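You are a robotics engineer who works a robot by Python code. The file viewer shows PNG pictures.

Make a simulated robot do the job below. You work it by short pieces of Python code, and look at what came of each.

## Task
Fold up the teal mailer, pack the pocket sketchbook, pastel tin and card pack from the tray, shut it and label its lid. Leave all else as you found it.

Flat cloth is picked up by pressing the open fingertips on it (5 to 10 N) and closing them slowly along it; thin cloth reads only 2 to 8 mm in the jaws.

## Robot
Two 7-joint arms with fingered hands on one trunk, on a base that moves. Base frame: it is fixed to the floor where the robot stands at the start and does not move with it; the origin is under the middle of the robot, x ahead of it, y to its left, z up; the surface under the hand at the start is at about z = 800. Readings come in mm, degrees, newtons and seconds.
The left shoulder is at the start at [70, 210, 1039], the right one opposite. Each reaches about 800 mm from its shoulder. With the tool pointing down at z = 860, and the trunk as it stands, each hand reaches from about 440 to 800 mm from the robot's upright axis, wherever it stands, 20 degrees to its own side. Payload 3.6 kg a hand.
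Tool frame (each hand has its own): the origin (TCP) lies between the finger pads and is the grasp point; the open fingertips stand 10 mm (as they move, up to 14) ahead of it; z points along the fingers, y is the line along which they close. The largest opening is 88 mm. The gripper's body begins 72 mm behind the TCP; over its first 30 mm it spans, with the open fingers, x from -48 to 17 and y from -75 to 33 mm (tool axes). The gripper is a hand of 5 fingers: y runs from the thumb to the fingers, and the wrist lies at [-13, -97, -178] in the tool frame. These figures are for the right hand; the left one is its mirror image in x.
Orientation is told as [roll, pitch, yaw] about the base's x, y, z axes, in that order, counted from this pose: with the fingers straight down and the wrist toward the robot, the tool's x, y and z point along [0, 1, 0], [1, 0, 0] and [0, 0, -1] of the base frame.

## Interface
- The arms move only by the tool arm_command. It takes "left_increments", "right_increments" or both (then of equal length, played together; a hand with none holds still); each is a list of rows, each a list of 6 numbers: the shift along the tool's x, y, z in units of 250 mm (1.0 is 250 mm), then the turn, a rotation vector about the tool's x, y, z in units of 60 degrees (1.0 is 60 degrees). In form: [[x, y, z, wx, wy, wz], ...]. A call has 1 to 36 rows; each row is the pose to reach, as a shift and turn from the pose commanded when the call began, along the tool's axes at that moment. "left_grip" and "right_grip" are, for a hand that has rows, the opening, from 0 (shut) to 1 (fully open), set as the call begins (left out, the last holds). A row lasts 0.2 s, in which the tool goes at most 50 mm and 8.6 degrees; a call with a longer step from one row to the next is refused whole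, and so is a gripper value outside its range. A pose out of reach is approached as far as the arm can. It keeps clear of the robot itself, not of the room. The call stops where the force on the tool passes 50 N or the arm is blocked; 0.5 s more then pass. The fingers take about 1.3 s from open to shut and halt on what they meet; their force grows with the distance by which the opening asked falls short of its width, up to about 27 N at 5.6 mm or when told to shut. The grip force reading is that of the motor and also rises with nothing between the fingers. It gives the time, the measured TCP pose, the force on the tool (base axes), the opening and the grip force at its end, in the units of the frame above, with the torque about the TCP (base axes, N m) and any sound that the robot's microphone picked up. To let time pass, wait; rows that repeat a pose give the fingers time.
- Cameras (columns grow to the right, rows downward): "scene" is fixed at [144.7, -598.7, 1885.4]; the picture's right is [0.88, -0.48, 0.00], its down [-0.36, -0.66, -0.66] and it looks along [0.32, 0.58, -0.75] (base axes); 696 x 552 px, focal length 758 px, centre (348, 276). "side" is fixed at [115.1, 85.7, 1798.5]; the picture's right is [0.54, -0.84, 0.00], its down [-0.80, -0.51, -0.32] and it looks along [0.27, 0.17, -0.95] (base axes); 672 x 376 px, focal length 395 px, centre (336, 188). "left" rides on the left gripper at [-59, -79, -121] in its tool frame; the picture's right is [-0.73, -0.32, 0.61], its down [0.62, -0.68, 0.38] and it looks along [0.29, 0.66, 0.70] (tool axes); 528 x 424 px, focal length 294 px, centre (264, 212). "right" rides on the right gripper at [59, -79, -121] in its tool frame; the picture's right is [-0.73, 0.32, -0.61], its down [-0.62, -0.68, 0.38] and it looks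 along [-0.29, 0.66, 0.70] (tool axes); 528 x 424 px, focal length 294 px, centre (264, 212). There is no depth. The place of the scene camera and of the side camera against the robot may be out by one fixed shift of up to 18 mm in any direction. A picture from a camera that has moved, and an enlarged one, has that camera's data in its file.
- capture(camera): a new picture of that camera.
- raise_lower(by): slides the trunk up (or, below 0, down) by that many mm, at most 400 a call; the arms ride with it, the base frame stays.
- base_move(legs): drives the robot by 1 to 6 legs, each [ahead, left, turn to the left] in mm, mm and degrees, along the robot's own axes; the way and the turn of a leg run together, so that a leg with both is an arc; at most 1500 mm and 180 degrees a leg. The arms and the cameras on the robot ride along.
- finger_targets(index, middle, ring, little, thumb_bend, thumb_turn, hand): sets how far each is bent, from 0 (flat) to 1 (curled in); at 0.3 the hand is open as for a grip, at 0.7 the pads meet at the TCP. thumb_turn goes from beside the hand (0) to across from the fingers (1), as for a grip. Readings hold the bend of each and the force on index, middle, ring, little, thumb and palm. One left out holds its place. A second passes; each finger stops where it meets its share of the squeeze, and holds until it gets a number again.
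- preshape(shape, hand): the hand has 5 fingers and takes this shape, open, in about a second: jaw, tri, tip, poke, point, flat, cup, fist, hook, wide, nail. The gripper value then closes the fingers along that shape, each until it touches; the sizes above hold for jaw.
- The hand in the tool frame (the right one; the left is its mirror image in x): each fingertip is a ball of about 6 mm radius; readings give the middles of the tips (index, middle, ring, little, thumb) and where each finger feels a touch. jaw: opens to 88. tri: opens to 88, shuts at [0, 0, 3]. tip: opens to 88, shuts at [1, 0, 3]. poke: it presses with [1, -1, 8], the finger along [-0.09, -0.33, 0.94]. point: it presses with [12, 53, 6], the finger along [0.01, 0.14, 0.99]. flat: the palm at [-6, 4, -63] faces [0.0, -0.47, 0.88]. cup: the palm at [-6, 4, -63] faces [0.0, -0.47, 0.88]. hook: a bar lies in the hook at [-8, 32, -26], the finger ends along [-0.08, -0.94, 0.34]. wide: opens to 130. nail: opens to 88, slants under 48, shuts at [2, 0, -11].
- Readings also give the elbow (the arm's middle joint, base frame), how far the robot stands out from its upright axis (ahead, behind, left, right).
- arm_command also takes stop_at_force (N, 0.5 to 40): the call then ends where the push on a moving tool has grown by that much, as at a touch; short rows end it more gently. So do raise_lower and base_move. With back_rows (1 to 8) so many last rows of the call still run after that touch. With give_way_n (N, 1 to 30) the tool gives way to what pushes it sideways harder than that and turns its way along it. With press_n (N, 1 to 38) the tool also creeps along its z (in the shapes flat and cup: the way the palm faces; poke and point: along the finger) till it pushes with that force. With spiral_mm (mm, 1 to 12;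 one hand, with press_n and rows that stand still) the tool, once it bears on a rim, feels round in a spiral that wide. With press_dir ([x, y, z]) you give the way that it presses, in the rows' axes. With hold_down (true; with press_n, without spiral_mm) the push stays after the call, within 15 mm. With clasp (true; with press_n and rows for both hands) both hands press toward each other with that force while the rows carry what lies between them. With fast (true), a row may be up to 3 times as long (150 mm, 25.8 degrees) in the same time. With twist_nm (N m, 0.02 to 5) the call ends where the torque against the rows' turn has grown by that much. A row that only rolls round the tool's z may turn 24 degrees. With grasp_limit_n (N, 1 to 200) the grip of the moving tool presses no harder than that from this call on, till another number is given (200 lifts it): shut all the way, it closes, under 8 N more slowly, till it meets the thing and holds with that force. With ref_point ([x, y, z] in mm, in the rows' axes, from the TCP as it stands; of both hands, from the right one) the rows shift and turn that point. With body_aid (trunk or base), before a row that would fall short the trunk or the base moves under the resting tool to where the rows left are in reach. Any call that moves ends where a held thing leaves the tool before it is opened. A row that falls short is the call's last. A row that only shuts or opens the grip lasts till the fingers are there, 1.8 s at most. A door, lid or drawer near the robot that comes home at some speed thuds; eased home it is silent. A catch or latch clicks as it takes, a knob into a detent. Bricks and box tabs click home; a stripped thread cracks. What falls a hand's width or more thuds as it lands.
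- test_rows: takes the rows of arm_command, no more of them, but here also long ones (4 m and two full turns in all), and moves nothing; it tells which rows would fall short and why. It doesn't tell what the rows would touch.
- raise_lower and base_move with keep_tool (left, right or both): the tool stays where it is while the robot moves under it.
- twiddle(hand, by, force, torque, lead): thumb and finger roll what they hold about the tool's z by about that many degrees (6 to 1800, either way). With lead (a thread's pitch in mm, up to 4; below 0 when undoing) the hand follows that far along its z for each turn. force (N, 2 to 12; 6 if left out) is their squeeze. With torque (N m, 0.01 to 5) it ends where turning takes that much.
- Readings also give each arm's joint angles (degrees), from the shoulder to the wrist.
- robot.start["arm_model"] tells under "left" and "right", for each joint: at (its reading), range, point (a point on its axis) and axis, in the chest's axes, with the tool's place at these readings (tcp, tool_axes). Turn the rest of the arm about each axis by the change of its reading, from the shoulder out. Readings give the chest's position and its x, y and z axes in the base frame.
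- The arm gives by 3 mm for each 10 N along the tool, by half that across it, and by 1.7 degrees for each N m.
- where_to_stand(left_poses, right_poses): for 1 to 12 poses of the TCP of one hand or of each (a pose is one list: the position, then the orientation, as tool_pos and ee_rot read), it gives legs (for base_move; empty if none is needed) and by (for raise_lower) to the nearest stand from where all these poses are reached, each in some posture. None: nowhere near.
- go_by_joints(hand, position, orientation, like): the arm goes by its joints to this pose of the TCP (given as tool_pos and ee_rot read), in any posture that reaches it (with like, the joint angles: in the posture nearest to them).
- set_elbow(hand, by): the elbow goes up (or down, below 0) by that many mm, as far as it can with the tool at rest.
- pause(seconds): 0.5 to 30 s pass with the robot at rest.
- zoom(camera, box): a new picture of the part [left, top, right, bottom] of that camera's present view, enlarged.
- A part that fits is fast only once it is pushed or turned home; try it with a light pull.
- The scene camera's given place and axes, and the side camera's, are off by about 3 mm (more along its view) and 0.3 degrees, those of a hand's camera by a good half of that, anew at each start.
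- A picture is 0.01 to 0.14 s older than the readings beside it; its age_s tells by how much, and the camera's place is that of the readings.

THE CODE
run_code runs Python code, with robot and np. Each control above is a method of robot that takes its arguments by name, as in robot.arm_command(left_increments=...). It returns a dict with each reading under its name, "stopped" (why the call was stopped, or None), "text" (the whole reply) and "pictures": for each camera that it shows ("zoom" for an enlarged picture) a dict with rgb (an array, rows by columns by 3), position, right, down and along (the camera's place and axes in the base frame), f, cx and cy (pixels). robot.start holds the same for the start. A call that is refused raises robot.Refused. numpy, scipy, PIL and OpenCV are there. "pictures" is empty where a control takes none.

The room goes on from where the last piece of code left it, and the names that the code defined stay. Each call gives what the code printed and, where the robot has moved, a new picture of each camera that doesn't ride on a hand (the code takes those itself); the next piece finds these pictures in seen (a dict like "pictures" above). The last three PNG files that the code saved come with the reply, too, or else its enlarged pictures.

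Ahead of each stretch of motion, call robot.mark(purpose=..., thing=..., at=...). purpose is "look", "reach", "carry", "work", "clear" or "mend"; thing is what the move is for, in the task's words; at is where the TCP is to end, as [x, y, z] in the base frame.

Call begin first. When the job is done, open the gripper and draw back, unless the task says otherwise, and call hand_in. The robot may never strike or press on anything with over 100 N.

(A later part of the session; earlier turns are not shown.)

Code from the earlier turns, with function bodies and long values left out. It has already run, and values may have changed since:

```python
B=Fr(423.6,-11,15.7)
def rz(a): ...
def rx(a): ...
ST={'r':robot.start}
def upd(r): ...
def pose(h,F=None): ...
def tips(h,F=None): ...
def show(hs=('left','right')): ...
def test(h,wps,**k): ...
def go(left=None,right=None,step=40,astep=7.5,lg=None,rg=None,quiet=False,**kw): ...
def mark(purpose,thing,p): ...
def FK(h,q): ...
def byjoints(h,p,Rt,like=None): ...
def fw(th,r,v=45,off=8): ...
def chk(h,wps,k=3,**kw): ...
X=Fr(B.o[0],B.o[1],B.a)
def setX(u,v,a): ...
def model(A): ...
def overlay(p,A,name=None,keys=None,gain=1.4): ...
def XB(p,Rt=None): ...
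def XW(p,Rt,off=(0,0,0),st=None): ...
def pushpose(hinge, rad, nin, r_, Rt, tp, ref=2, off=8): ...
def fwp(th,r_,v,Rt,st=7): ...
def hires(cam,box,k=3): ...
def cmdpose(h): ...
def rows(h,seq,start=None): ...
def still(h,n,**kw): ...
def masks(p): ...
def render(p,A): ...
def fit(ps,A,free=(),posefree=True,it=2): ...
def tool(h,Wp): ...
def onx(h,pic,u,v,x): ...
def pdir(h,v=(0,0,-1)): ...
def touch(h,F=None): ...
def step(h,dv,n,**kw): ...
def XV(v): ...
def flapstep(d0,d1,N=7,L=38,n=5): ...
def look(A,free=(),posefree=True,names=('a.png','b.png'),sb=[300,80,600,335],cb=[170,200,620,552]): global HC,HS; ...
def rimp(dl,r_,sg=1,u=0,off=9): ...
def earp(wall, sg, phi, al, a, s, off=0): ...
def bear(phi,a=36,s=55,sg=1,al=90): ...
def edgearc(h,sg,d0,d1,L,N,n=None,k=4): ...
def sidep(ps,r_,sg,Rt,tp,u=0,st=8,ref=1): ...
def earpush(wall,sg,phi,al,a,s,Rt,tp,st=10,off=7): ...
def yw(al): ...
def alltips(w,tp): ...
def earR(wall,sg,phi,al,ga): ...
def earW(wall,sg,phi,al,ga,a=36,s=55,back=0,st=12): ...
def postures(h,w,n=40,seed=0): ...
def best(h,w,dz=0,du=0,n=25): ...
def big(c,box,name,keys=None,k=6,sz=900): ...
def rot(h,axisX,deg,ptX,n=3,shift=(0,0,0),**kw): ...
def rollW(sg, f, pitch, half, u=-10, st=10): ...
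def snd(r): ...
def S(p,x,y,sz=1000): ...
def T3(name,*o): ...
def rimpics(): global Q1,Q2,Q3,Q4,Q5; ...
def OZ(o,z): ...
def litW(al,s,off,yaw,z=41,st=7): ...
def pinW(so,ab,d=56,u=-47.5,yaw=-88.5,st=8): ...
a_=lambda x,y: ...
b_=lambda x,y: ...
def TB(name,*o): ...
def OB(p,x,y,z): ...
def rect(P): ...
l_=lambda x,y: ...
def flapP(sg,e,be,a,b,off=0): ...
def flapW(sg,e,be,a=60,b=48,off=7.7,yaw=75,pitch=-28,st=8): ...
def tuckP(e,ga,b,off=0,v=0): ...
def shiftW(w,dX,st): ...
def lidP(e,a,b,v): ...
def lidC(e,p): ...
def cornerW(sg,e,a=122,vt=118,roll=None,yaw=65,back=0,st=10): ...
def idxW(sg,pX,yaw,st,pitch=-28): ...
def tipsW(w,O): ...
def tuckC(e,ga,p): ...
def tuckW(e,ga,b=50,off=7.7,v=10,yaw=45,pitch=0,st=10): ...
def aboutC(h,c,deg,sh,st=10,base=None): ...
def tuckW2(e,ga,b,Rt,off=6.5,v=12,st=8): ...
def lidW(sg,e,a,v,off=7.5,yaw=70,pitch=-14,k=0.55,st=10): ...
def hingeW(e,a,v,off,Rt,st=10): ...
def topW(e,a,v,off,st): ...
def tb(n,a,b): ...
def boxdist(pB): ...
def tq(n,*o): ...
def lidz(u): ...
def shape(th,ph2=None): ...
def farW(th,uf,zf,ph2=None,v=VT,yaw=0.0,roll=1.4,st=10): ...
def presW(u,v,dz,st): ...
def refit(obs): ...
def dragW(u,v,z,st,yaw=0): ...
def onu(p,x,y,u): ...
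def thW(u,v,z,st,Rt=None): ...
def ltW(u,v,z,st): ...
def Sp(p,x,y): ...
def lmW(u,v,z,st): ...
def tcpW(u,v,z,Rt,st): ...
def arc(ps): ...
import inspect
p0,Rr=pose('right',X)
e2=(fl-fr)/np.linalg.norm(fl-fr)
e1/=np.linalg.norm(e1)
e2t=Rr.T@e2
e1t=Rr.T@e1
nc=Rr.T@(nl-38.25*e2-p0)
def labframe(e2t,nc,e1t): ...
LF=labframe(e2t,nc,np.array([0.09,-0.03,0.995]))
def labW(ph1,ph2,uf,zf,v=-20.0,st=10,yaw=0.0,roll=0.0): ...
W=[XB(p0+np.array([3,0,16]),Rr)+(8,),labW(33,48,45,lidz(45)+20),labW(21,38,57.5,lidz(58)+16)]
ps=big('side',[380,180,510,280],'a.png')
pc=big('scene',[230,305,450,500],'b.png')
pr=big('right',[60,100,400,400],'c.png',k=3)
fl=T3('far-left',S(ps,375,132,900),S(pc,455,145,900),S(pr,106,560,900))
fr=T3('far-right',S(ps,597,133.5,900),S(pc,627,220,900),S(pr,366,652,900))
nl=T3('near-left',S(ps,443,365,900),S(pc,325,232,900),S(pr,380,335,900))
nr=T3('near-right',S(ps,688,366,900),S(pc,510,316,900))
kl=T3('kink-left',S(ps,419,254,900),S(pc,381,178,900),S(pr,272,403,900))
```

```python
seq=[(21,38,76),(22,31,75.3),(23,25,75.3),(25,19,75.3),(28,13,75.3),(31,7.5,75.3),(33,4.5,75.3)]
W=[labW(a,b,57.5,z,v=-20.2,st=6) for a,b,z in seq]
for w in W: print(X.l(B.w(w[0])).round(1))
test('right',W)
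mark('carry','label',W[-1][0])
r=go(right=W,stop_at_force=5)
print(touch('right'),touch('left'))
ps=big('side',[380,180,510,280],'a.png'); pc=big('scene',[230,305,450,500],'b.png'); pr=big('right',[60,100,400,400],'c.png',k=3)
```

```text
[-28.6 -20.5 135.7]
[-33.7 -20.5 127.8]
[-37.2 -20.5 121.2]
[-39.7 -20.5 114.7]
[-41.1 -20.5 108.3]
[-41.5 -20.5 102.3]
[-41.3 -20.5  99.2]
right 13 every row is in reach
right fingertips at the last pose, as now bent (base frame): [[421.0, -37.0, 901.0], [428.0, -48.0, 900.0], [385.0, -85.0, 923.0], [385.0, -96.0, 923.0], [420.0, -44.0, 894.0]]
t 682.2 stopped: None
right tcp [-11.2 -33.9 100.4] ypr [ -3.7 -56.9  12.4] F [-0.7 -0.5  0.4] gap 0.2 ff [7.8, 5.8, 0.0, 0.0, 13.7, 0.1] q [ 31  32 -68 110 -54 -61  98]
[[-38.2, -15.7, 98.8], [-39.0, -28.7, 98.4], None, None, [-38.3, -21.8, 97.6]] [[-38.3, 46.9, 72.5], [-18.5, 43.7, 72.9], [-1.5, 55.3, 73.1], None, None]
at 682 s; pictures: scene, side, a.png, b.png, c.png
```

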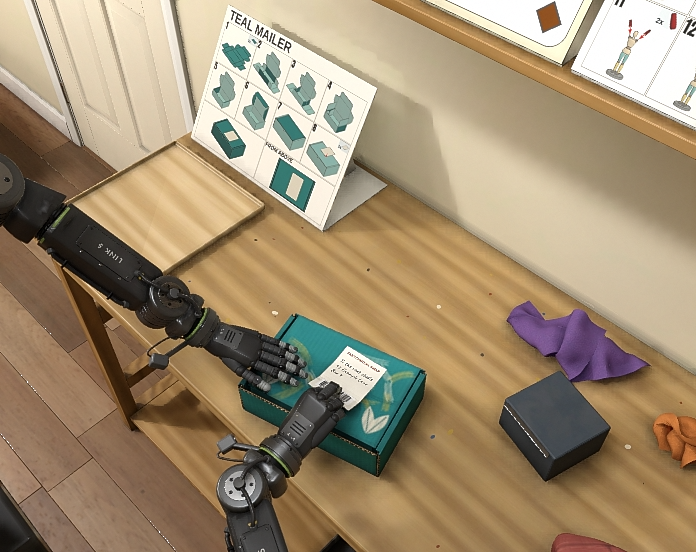

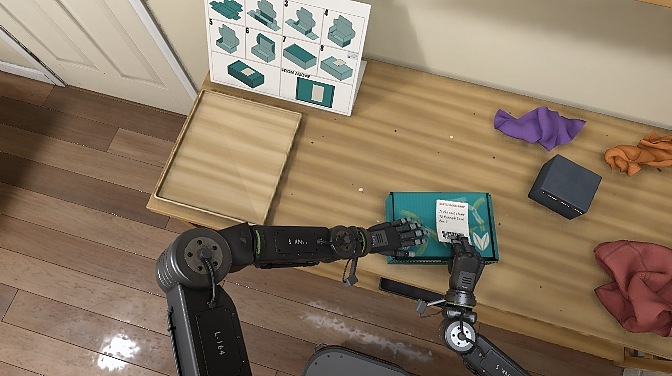

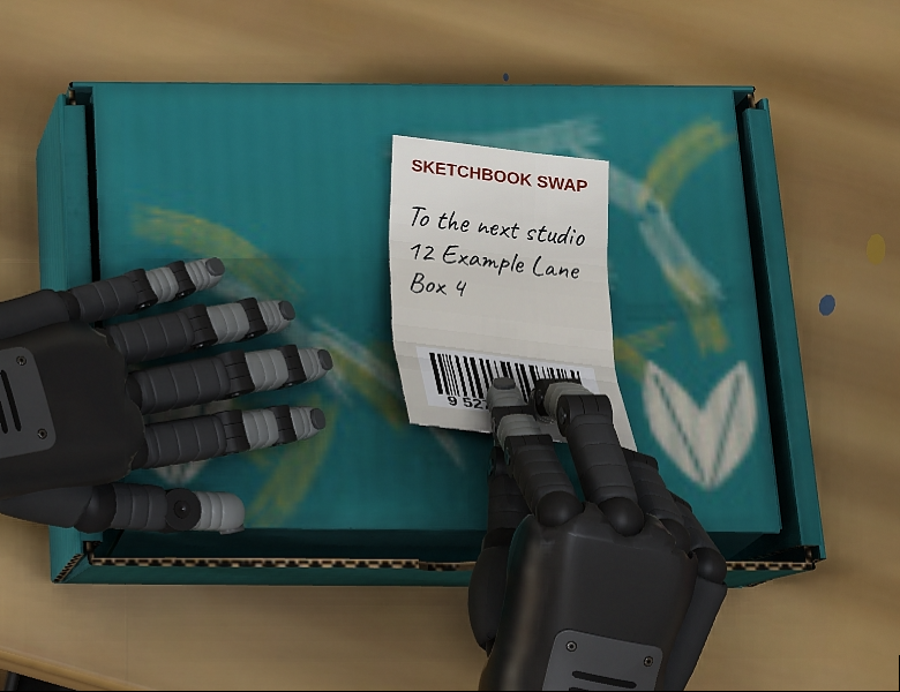

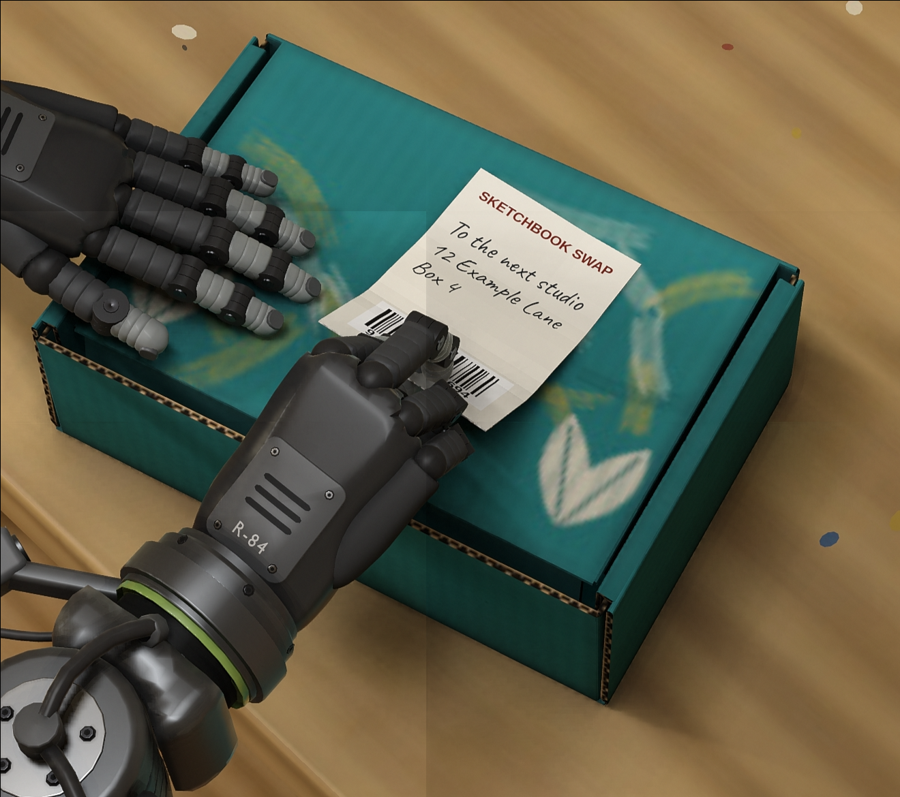

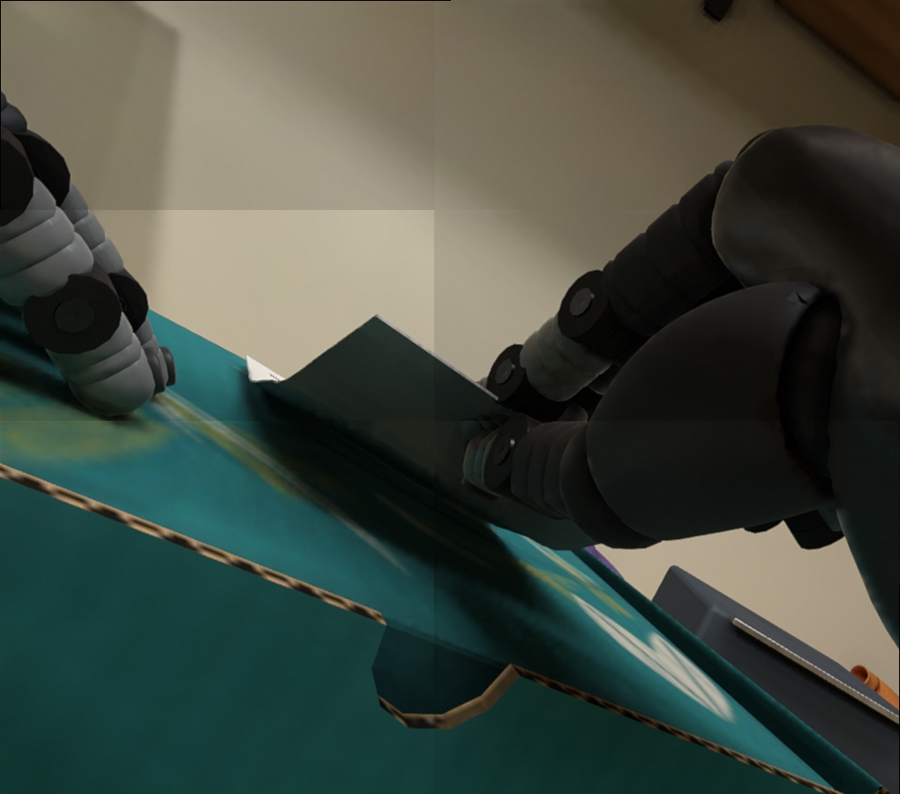

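```python
fl=T3('far-left',S(ps,392.5,135,900),S(pc,481,168.5,900),S(pr,247,356,900))
fr=T3('far-right',S(ps,609,161,900),S(pc,641,265,900))
nl=T3('near-left',S(ps,410,423,900),S(pc,319,321,900),S(pr,376,315,900))
nr=T3('near-right',S(ps,637,451,900),S(pc,487,431,900))
print(np.linalg.norm(fl-fr),np.linalg.norm(nl-nr))
pl=big('left',[100,0,400,230],'d.png',k=3)
pr2=big('right',[120,200,300,340],'e.png',k=5)
```

```text
far-left [60.7  8.7 80.4] [1.3 0.9 0.9]
far-right [ 53.7 -67.   74.9] [0.3 0.3]
near-left [-46.8  18.  107.7] [1.  0.8 0.6]
near-right [-53.6 -57.7  99.3] [0.1 0.1]
76.21889427812506 76.41928036214867
at 682 s; pictures: d.png, e.png
```

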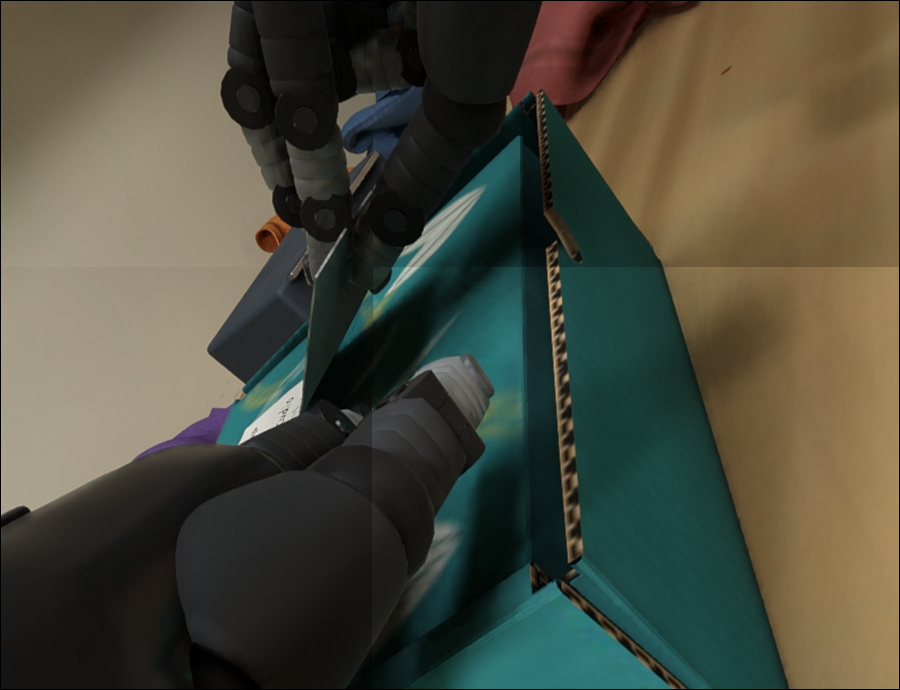

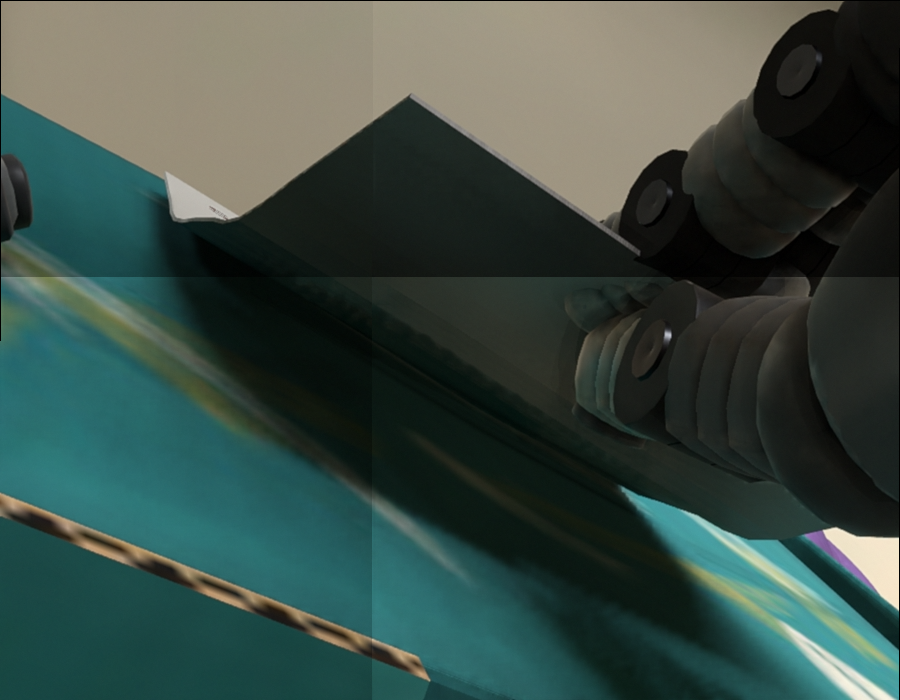

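```python
p0,Rr=pose('right',X)
e2=(nl-nr)/np.linalg.norm(nl-nr)+(fl-fr)/np.linalg.norm(fl-fr); e2/=np.linalg.norm(e2)
e2t=Rr.T@e2; nc=Rr.T@((nl+nr)/2-p0); print(e2t.round(3),nc.round(1))
kl=T3('kink-left',S(pc,367,284,900),S(pr2,242,216,900)); e1=(kl-nl); print(np.linalg.norm(e1),(Rr.T@e1/np.linalg.norm(e1)).round(3))
LF_old=LF
LF=labframe(e2t,nc,np.array([0.0,-0.03,1.0]))
W=[labW(a,b,57.5,z,v=-20.0,st=4,roll=ro) for a,b,z,ro in [(29,12,75.3,3),(27,17,75.3,0.5)]]
for w in W: print(X.l(B.w(w[0])).round(1), np.degrees(np.arccos((np.trace((B.R.T@X.R@Rr).T@w[1])-1)/2)).round(1))
print(p0.round(1))
```

```text
[ 0.997 -0.063 -0.052] [ 1.5 -2.6 -9.6]
kink-left [-14.5  16.1  88.9] [0.7 0.7]
37.421403140813794 [0.037 0.031 0.999]
[-41.  -22.  107.4] 7.2
[-39.9 -22.1 113.1] 9.6
[-41.  -22.5 100.4]
at 682 s; pictures: none, as the robot has not moved
```

```python
LF=labframe(e2t,nc,np.array([0.05,0.0,1.0]))
W=[labW(a,b,57.5,z,v=-20.0,st=4,roll=ro,yaw=ya) for a,b,z,ro,ya in [(30,12,75.3,4,-3.5),(27,19,75.3,0.3,0)]]
for w in W: print(X.l(B.w(w[0])).round(1), np.degrees(np.arccos((np.trace((B.R.T@X.R@Rr).T@w[1])-1)/2)).round(1))
mark('mend','label',W[-1][0])
r=go(right=W,stop_at_force=4)
print(touch('right'))
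ps=big('side',[380,180,510,280],'a.png'); pc=big('scene',[230,305,450,500],'b.png'); pr=big('right',[60,100,400,400],'c.png',k=3)
```

```text
[-40.9 -22.5 107.5] 2.8
[-39.1 -22.1 115.3] 8.6
t 683.7 stopped: None
right tcp [-10.7 -32.2 114.5] ypr [  7.7 -62.7   5. ] F [-0.3  0.2  0.5] gap 0.2 ff [7.4, 5.8, 0.0, 0.0, 13.3, 0.1] q [ 33  35 -70 109 -60 -56 101]
[[-36.6, -14.5, 111.8], [-38.5, -28.0, 112.5], None, None, [-37.4, -20.8, 112.2]]
at 684 s; pictures: scene, side, a.png, b.png, c.png
```

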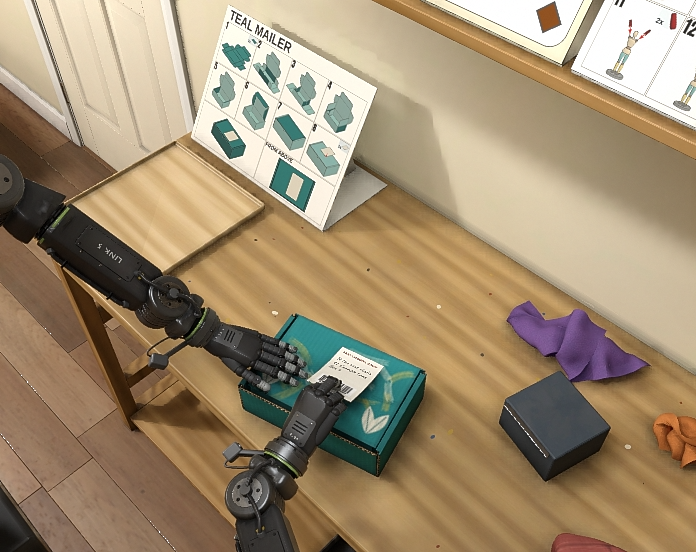

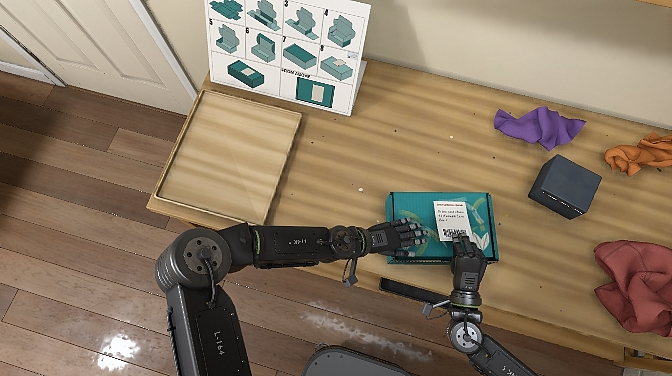

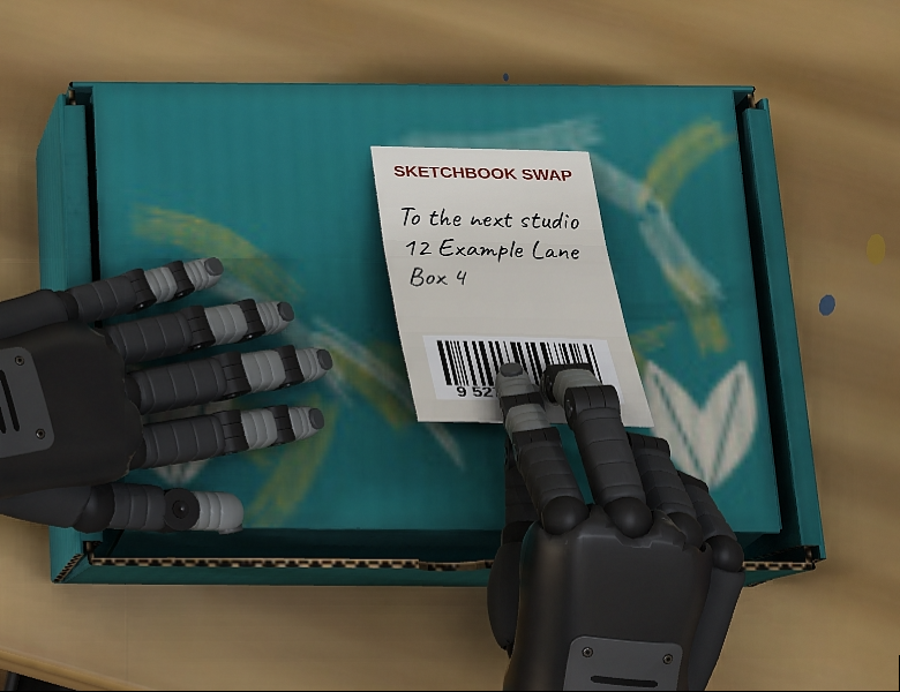

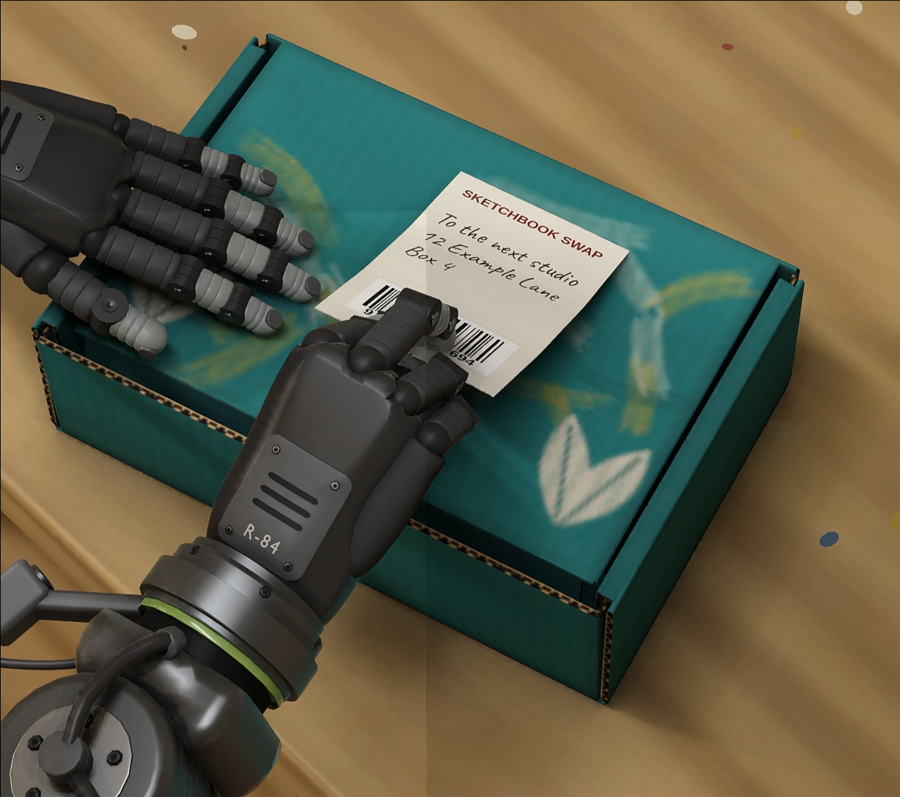

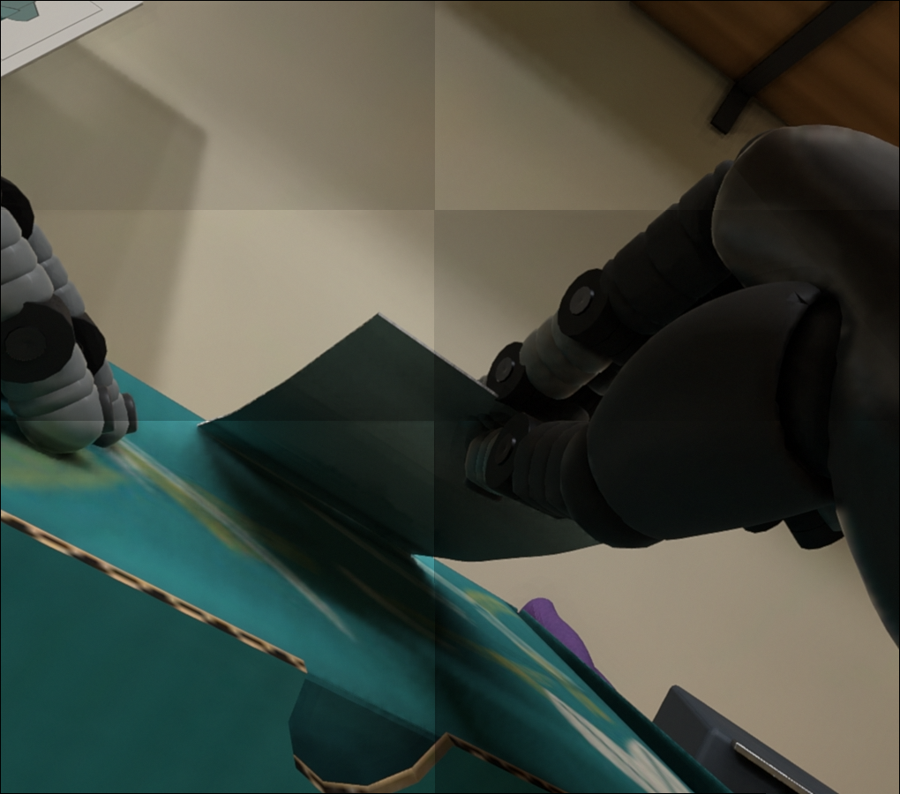

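```python
fl=T3('far-left',S(ps,371,146,900),S(pc,461,171.5,900),S(pr,198,426,900))
fr=T3('far-right',S(ps,589,152,900),S(pc,629,250,900))
nl=T3('near-left',S(ps,417.5,421,900),S(pc,315,308,900),S(pr,378,314,900))
nr=T3('near-right',S(ps,654,427,900),S(pc,495,397,900))
pk=big('side',[285,68,345,115],'d.png'); pk2=big('scene',[255,150,330,220],'e.png')
```

```text
far-left [58.2 16.2 75.8] [0.6 0.6 0.3]
far-right [ 56.7 -59.9  76. ] [0.2 0.2]
near-left [-48.   18.4 117.4] [0.7 0.6 0.4]
near-right [-48.8 -58.2 116.3] [0. 0.]
at 684 s; pictures: d.png, e.png
```

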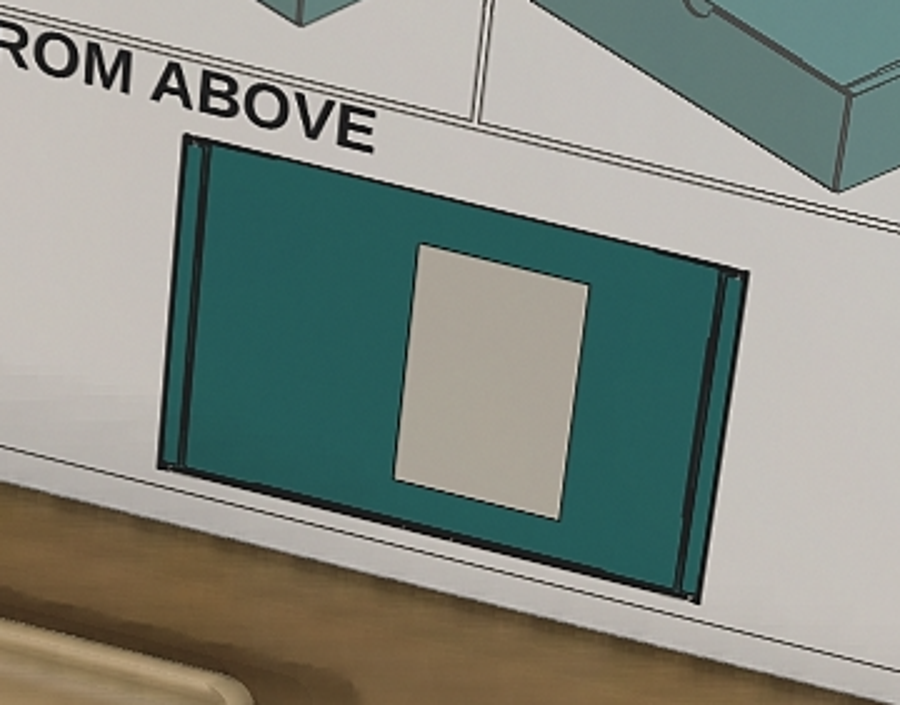

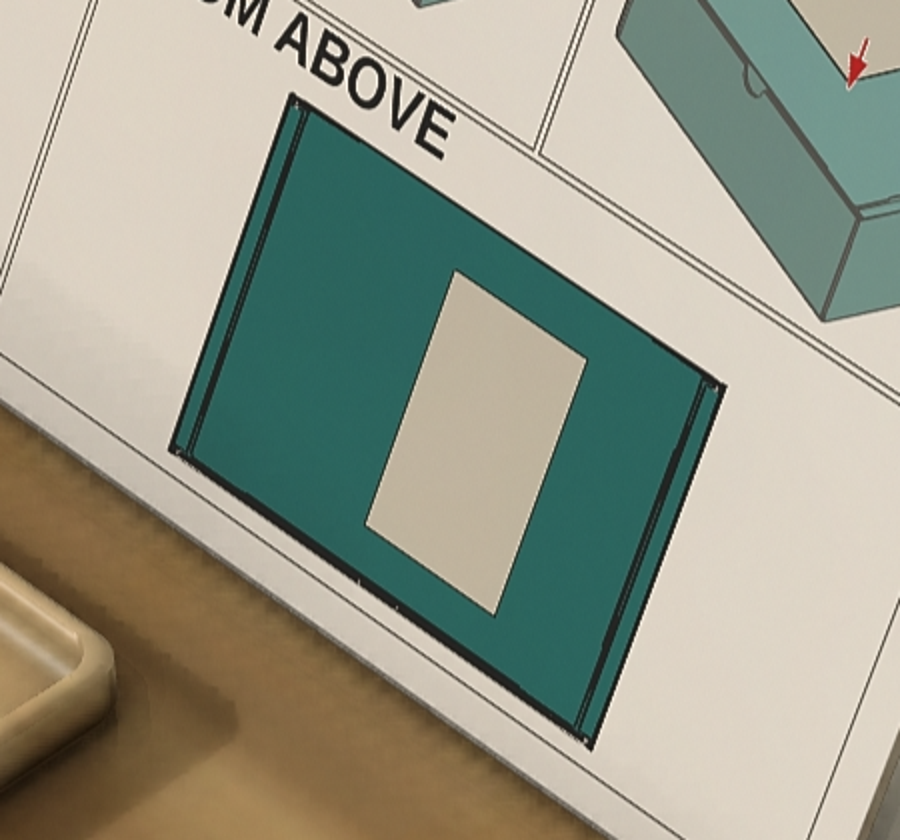

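```python
W=[labW(a,b,57.5,75.3,v=-20.0,st=4,roll=0.0,yaw=1.0) for a,b in [(29,14),(31,9.5)]]
mark('carry','label',W[-1][0])
r=go(right=W,stop_at_force=4)
print(touch('right'))
ps=big('side',[380,180,510,280],'a.png'); pc=big('scene',[230,305,450,500],'b.png'); pr=big('right',[60,100,400,400],'c.png',k=3)
```

```text
t 685.2 stopped: None
right tcp [-10.9 -33.5 104.3] ypr [ 10.3 -58.7   2.9] F [-0.5  0.7  0.8] gap 0.2 ff [7.2, 5.9, 0.0, 0.1, 13.3, 0.1] q [ 33  36 -70 110 -55 -54  98]
[[-37.0, -14.9, 101.7], [-38.6, -29.4, 103.0], None, None, [-38.6, -20.8, 101.7]]
at 685 s; pictures: scene, side, a.png, b.png, c.png
```

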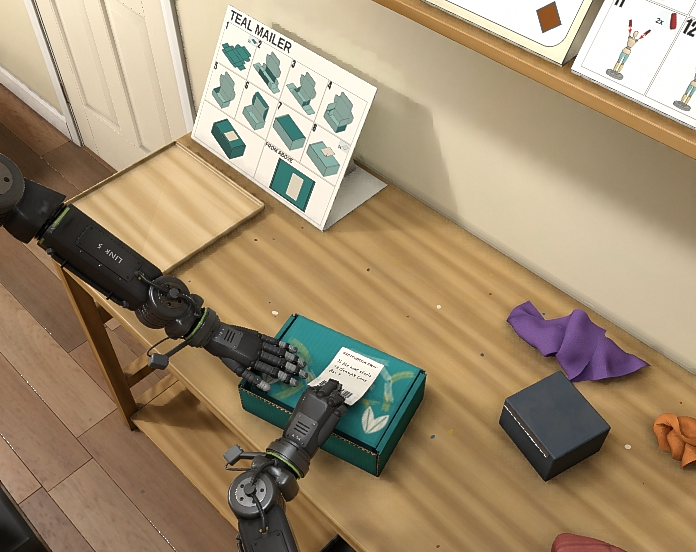

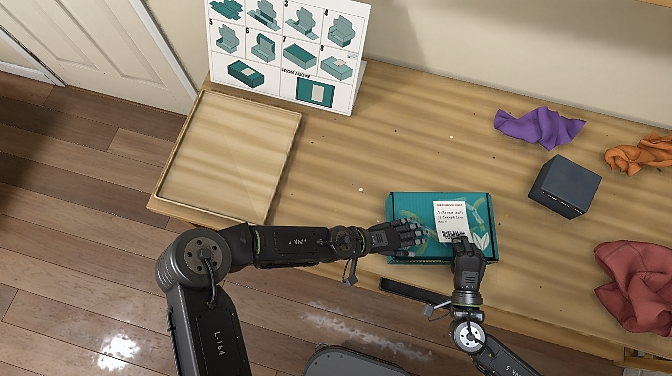

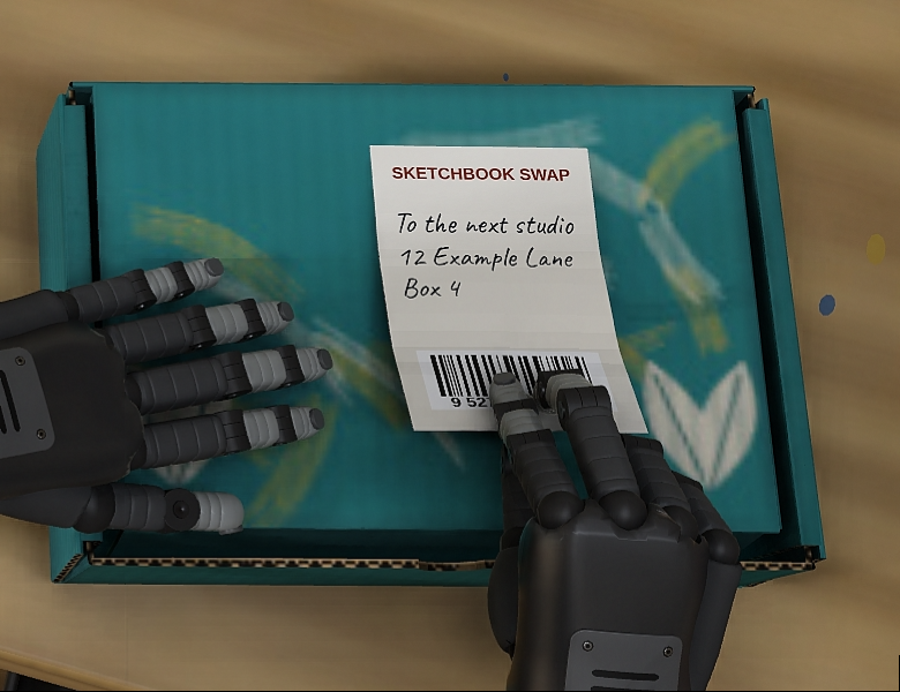

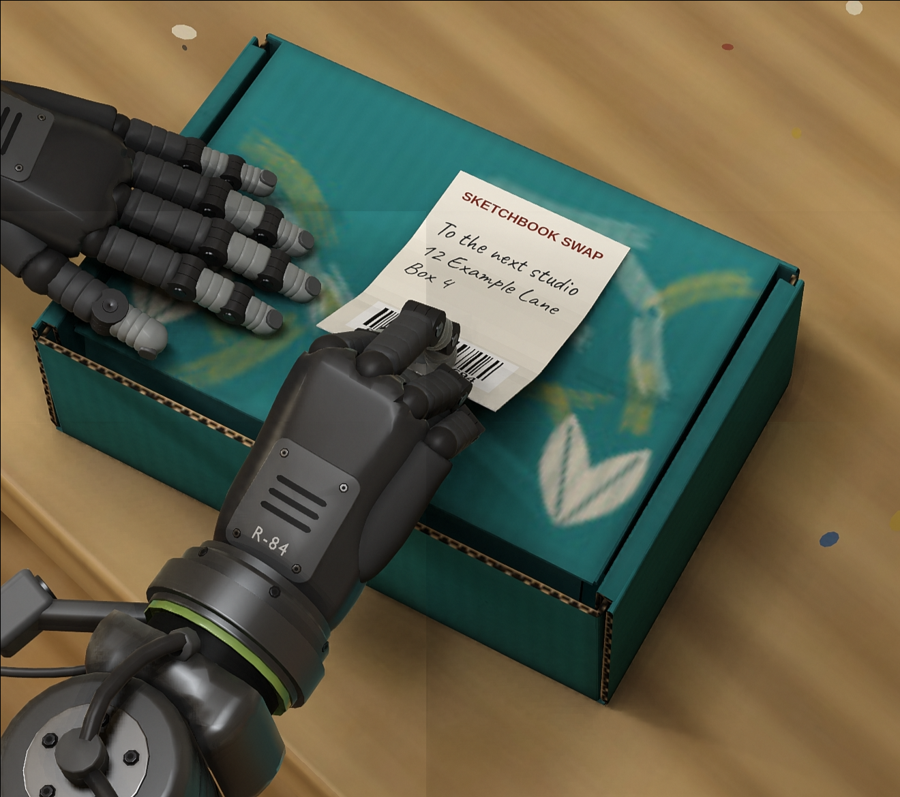

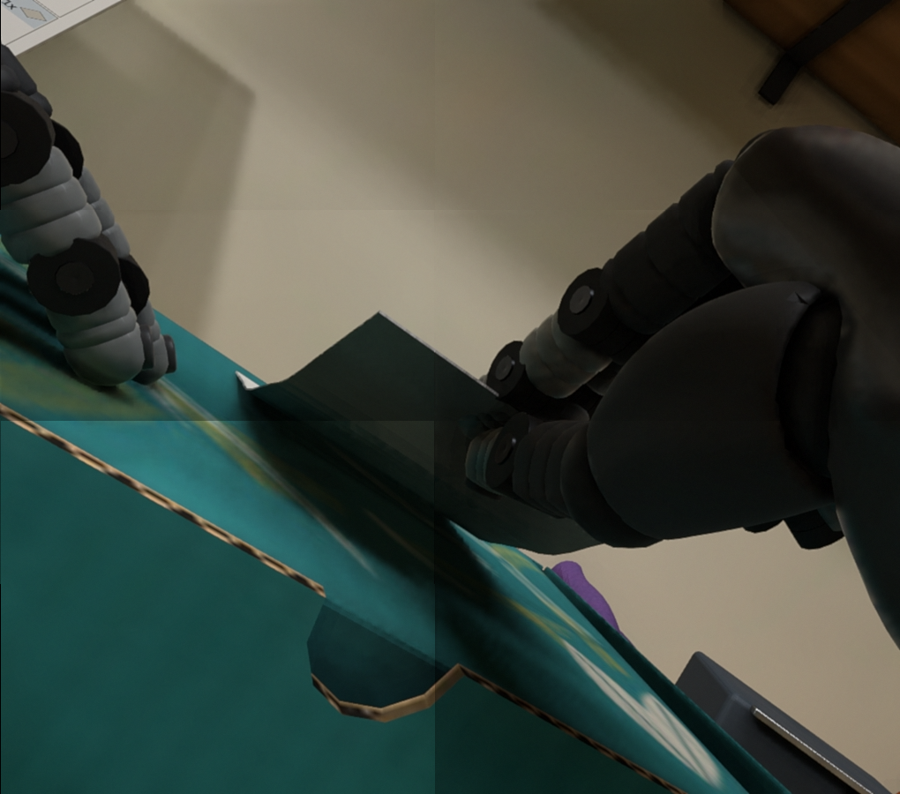

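```python
fl=T3('far-left',S(ps,369.5,145,900),S(pc,461,170.5,900)); fr=T3('far-right',S(ps,587,148,900),S(pc,630,248,900))
WR=[labW(a,b,57.2,75.3,v=-19.7,st=2,roll=0.0,yaw=1.0) for a,b in [(32,7),(33,4.5)]]
pL,RL=pose('left',X)
WL=[XB(pL+np.array([0,0,14]),RL)+(7,), presW(15,20,22,20), presW(36,-20,16,18), presW(38,-27,4,7)]
test('left',WL)
for w in WL: print(tipsW(w,np.array(ST['r']['left_fingertips'])).round(0).tolist())
print(tips('right',X).round(0))
```

```text
far-left [59.3 16.7 74.1] [0.3 0.3]
far-right [ 58.4 -59.6  75.2] [0.2 0.2]
left 10 every row is in reach
left fingertips at the last pose, as now bent (base frame): [[470.0, -14.0, 877.0], [490.0, -9.0, 874.0], [499.0, 9.0, 875.0], [502.0, 35.0, 883.0], [428.0, 0.0, 890.0]]
[[-39.0, 47.0, 92.0], [-18.0, 44.0, 90.0], [-3.0, 55.0, 92.0], [11.0, 78.0, 98.0], [-71.0, 78.0, 102.0]]
[[-4.0, 27.0, 104.0], [15.0, 21.0, 102.0], [32.0, 30.0, 104.0], [49.0, 51.0, 110.0], [-33.0, 61.0, 116.0]]
[[17.0, -13.0, 98.0], [36.0, -19.0, 96.0], [53.0, -10.0, 98.0], [70.0, 11.0, 105.0], [-12.0, 21.0, 111.0]]
[[19.0, -20.0, 86.0], [38.0, -26.0, 84.0], [55.0, -17.0, 86.0], [72.0, 4.0, 93.0], [-10.0, 14.0, 99.0]]
[[-35. -14. 105.]
 [-37. -29. 107.]
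 [-90. -41. 129.]
 [-96. -51. 130.]
 [-40. -21.  99.]]
at 685 s; pictures: scene, side
```

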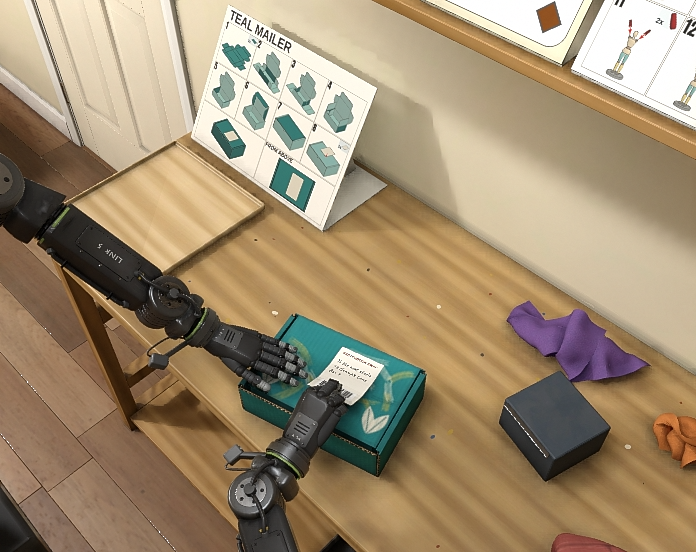

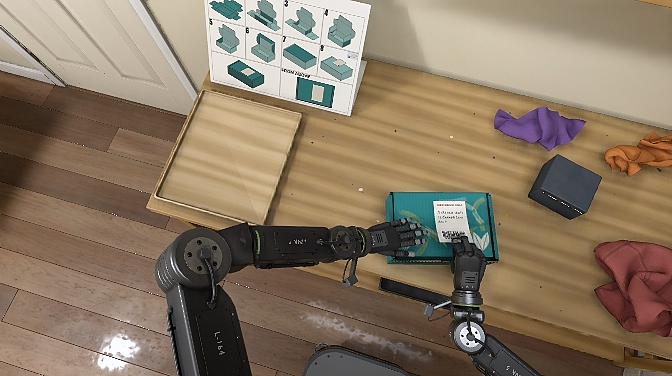

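```python
mark('work','label',WL[-1][0])
r=go(left=WL,right=WR,stop_at_force=20)
print(touch('right'),touch('left'))
ps=big('side',[380,180,510,280],'a.png'); pc=big('scene',[230,305,450,500],'b.png'); pr=big('right',[60,100,400,400],'c.png',k=3)
```

```text
t 691.9 stopped: None
left tcp [21.  56.  44.7] ypr [-66.3 -10.7  -1. ] F [-1.7 -0.9  6.1] gap 0.1 ff [0.0, 3.7, 1.6, 0.1, 0.1, 0.1] q [  98   22 -135   78    0   17   96]
right tcp [-11.  -32.7  99.4] ypr [ 11.  -57.1   2.4] F [ 2.2  0.8 -0.6] gap 0.2 ff [8.6, 5.3, 0.0, 0.0, 13.2, 0.0] q [ 33  36 -70 111 -53 -54  96]
[[-36.0, -15.4, 97.7], [-38.6, -30.0, 98.0], None, None, [-38.9, -21.2, 97.4]] [None, [35.4, -28.3, 74.6], [53.3, -18.2, 74.9], None, None]
at 692 s; pictures: scene, side, a.png, b.png, c.png
```

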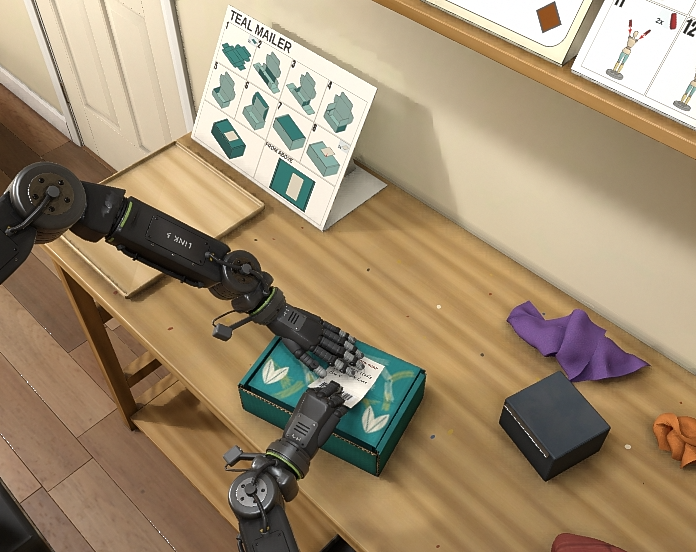

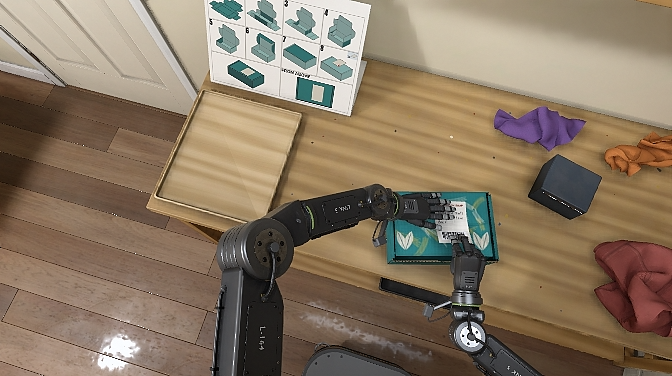

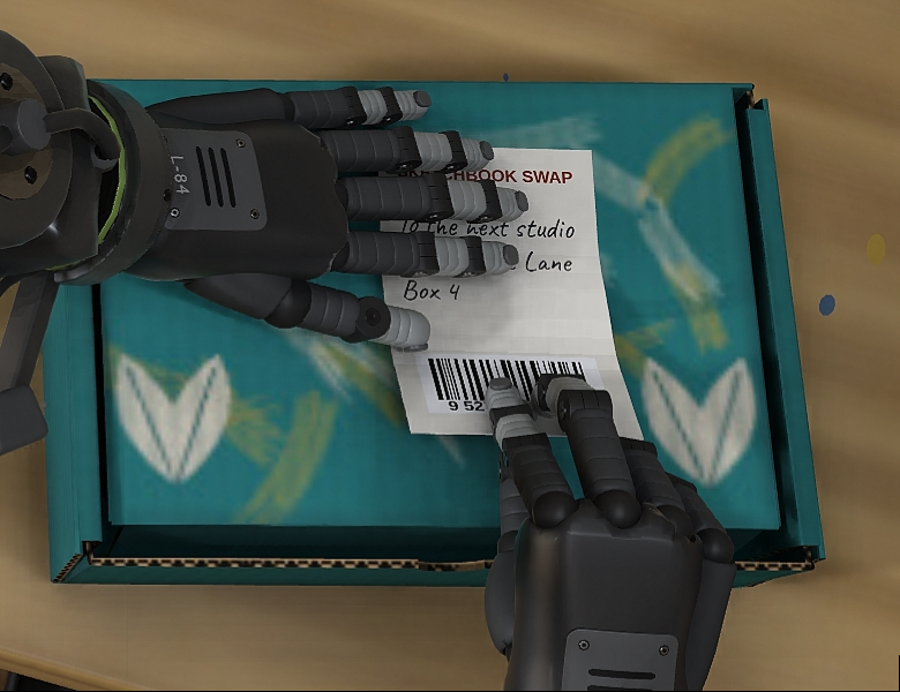

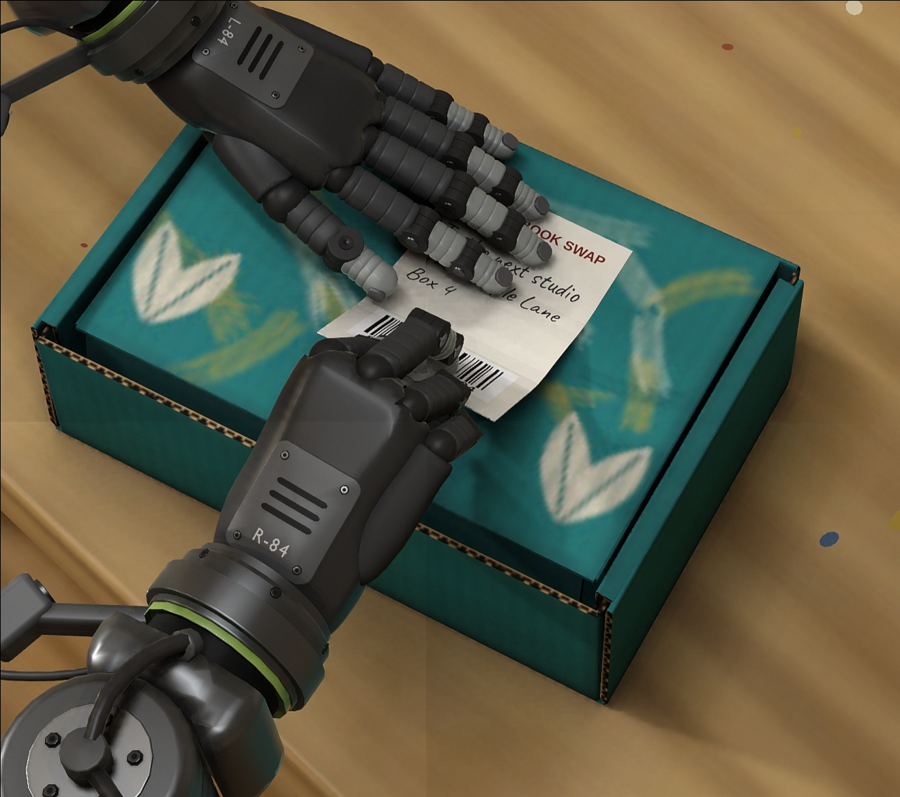

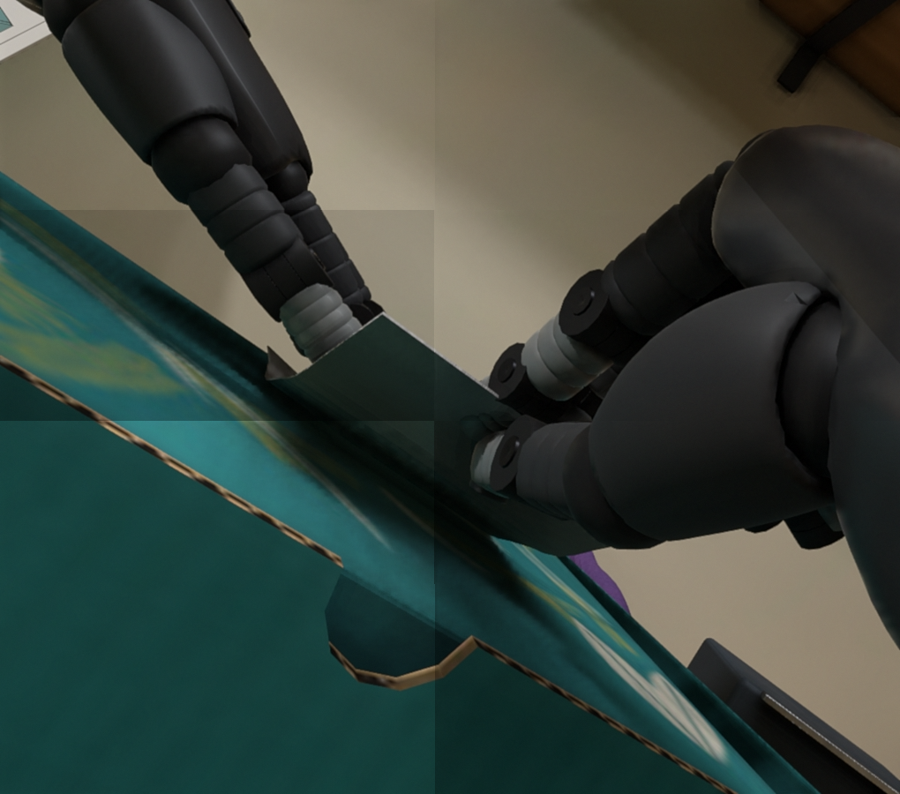

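```python
mark('work','label',pose('left')[0])
r=still('left',4,press_n=11,hold_down=True,press_dir=pdir('left',[0,0,-1]))
print(touch('left'))
```

```text
t 693.4 stopped: None
left tcp [20.6 58.  43.3] ypr [-66.4 -11.3  -0.9] F [-1.8  1.2  9.7] gap 0.1 ff [0.0, 7.0, 2.4, 0.0, 0.1, 0.1] q [  97   23 -134   77    0   17   95]
[None, [35.4, -26.2, 75.5], [53.6, -16.0, 75.3], None, None]
at 693 s; pictures: scene, side
```

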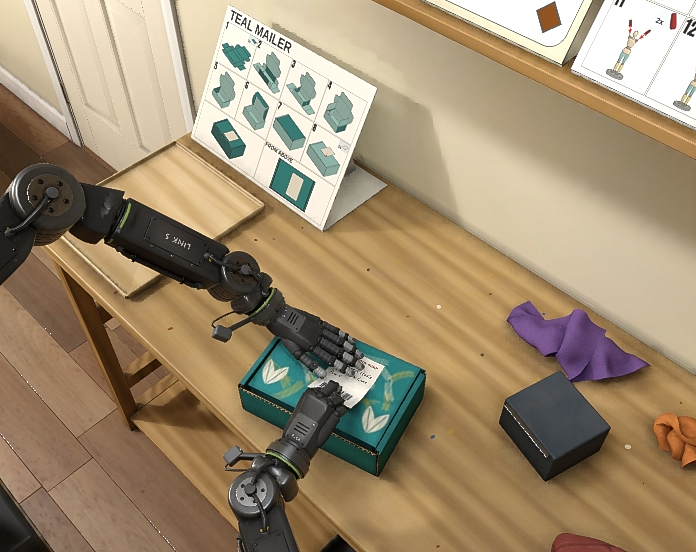

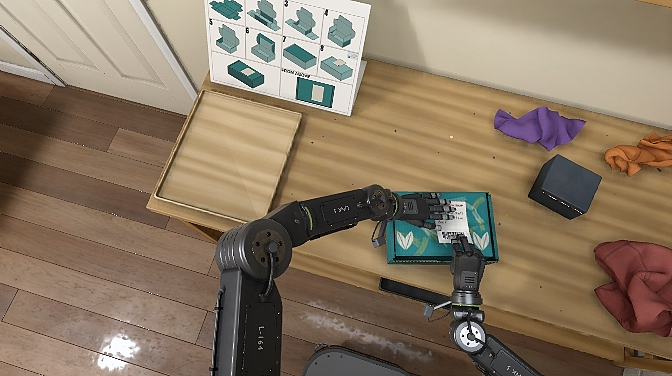

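```python
pR,RR=pose('right')
mark('clear','label',pR+RR[:,1]*5)
rws=[[0,0,0,0,0,0]]*2+[[0,y/250,0,0,0,0] for y in (1.5,3,5,5)]
r=upd(robot.arm_command(right_increments=rws,right_grip=0.26)); show(('right','left'))
print(touch('right'),touch('left')); print(tips('right',X).round(0))
ps=big('side',[380,180,510,280],'a.png'); pc=big('scene',[230,305,450,500],'b.png'); pr=big('right',[60,100,400,400],'c.png',k=3)
```

```text
t 696.3 stopped: None
right tcp [-10.2 -32.6 105. ] ypr [ 11.1 -57.3   2.3] F [-0.4  0.4  0.5] gap 23.9 ff [0.0, 0.0, 0.0, 0.0, 0.0, 0.1] q [ 34  36 -70 111 -52 -54  96]
left tcp [22.7 57.6 43.2] ypr [-66.6 -11.2  -0.6] F [-0.7 -0.3 11.1] gap 0.1 ff [0.0, 9.4, 2.4, 0.0, 0.0, 0.0] q [  97   23 -134   77    0   17   95]
[] [None, [36.5, -26.9, 73.7], [54.8, -16.6, 73.7], None, None]
[[-27. -15. 117.]
 [-27. -30. 117.]
 [-83. -40. 124.]
 [-89. -50. 127.]
 [-47. -21.  88.]]
at 696 s; pictures: scene, side, a.png, b.png, c.png
```

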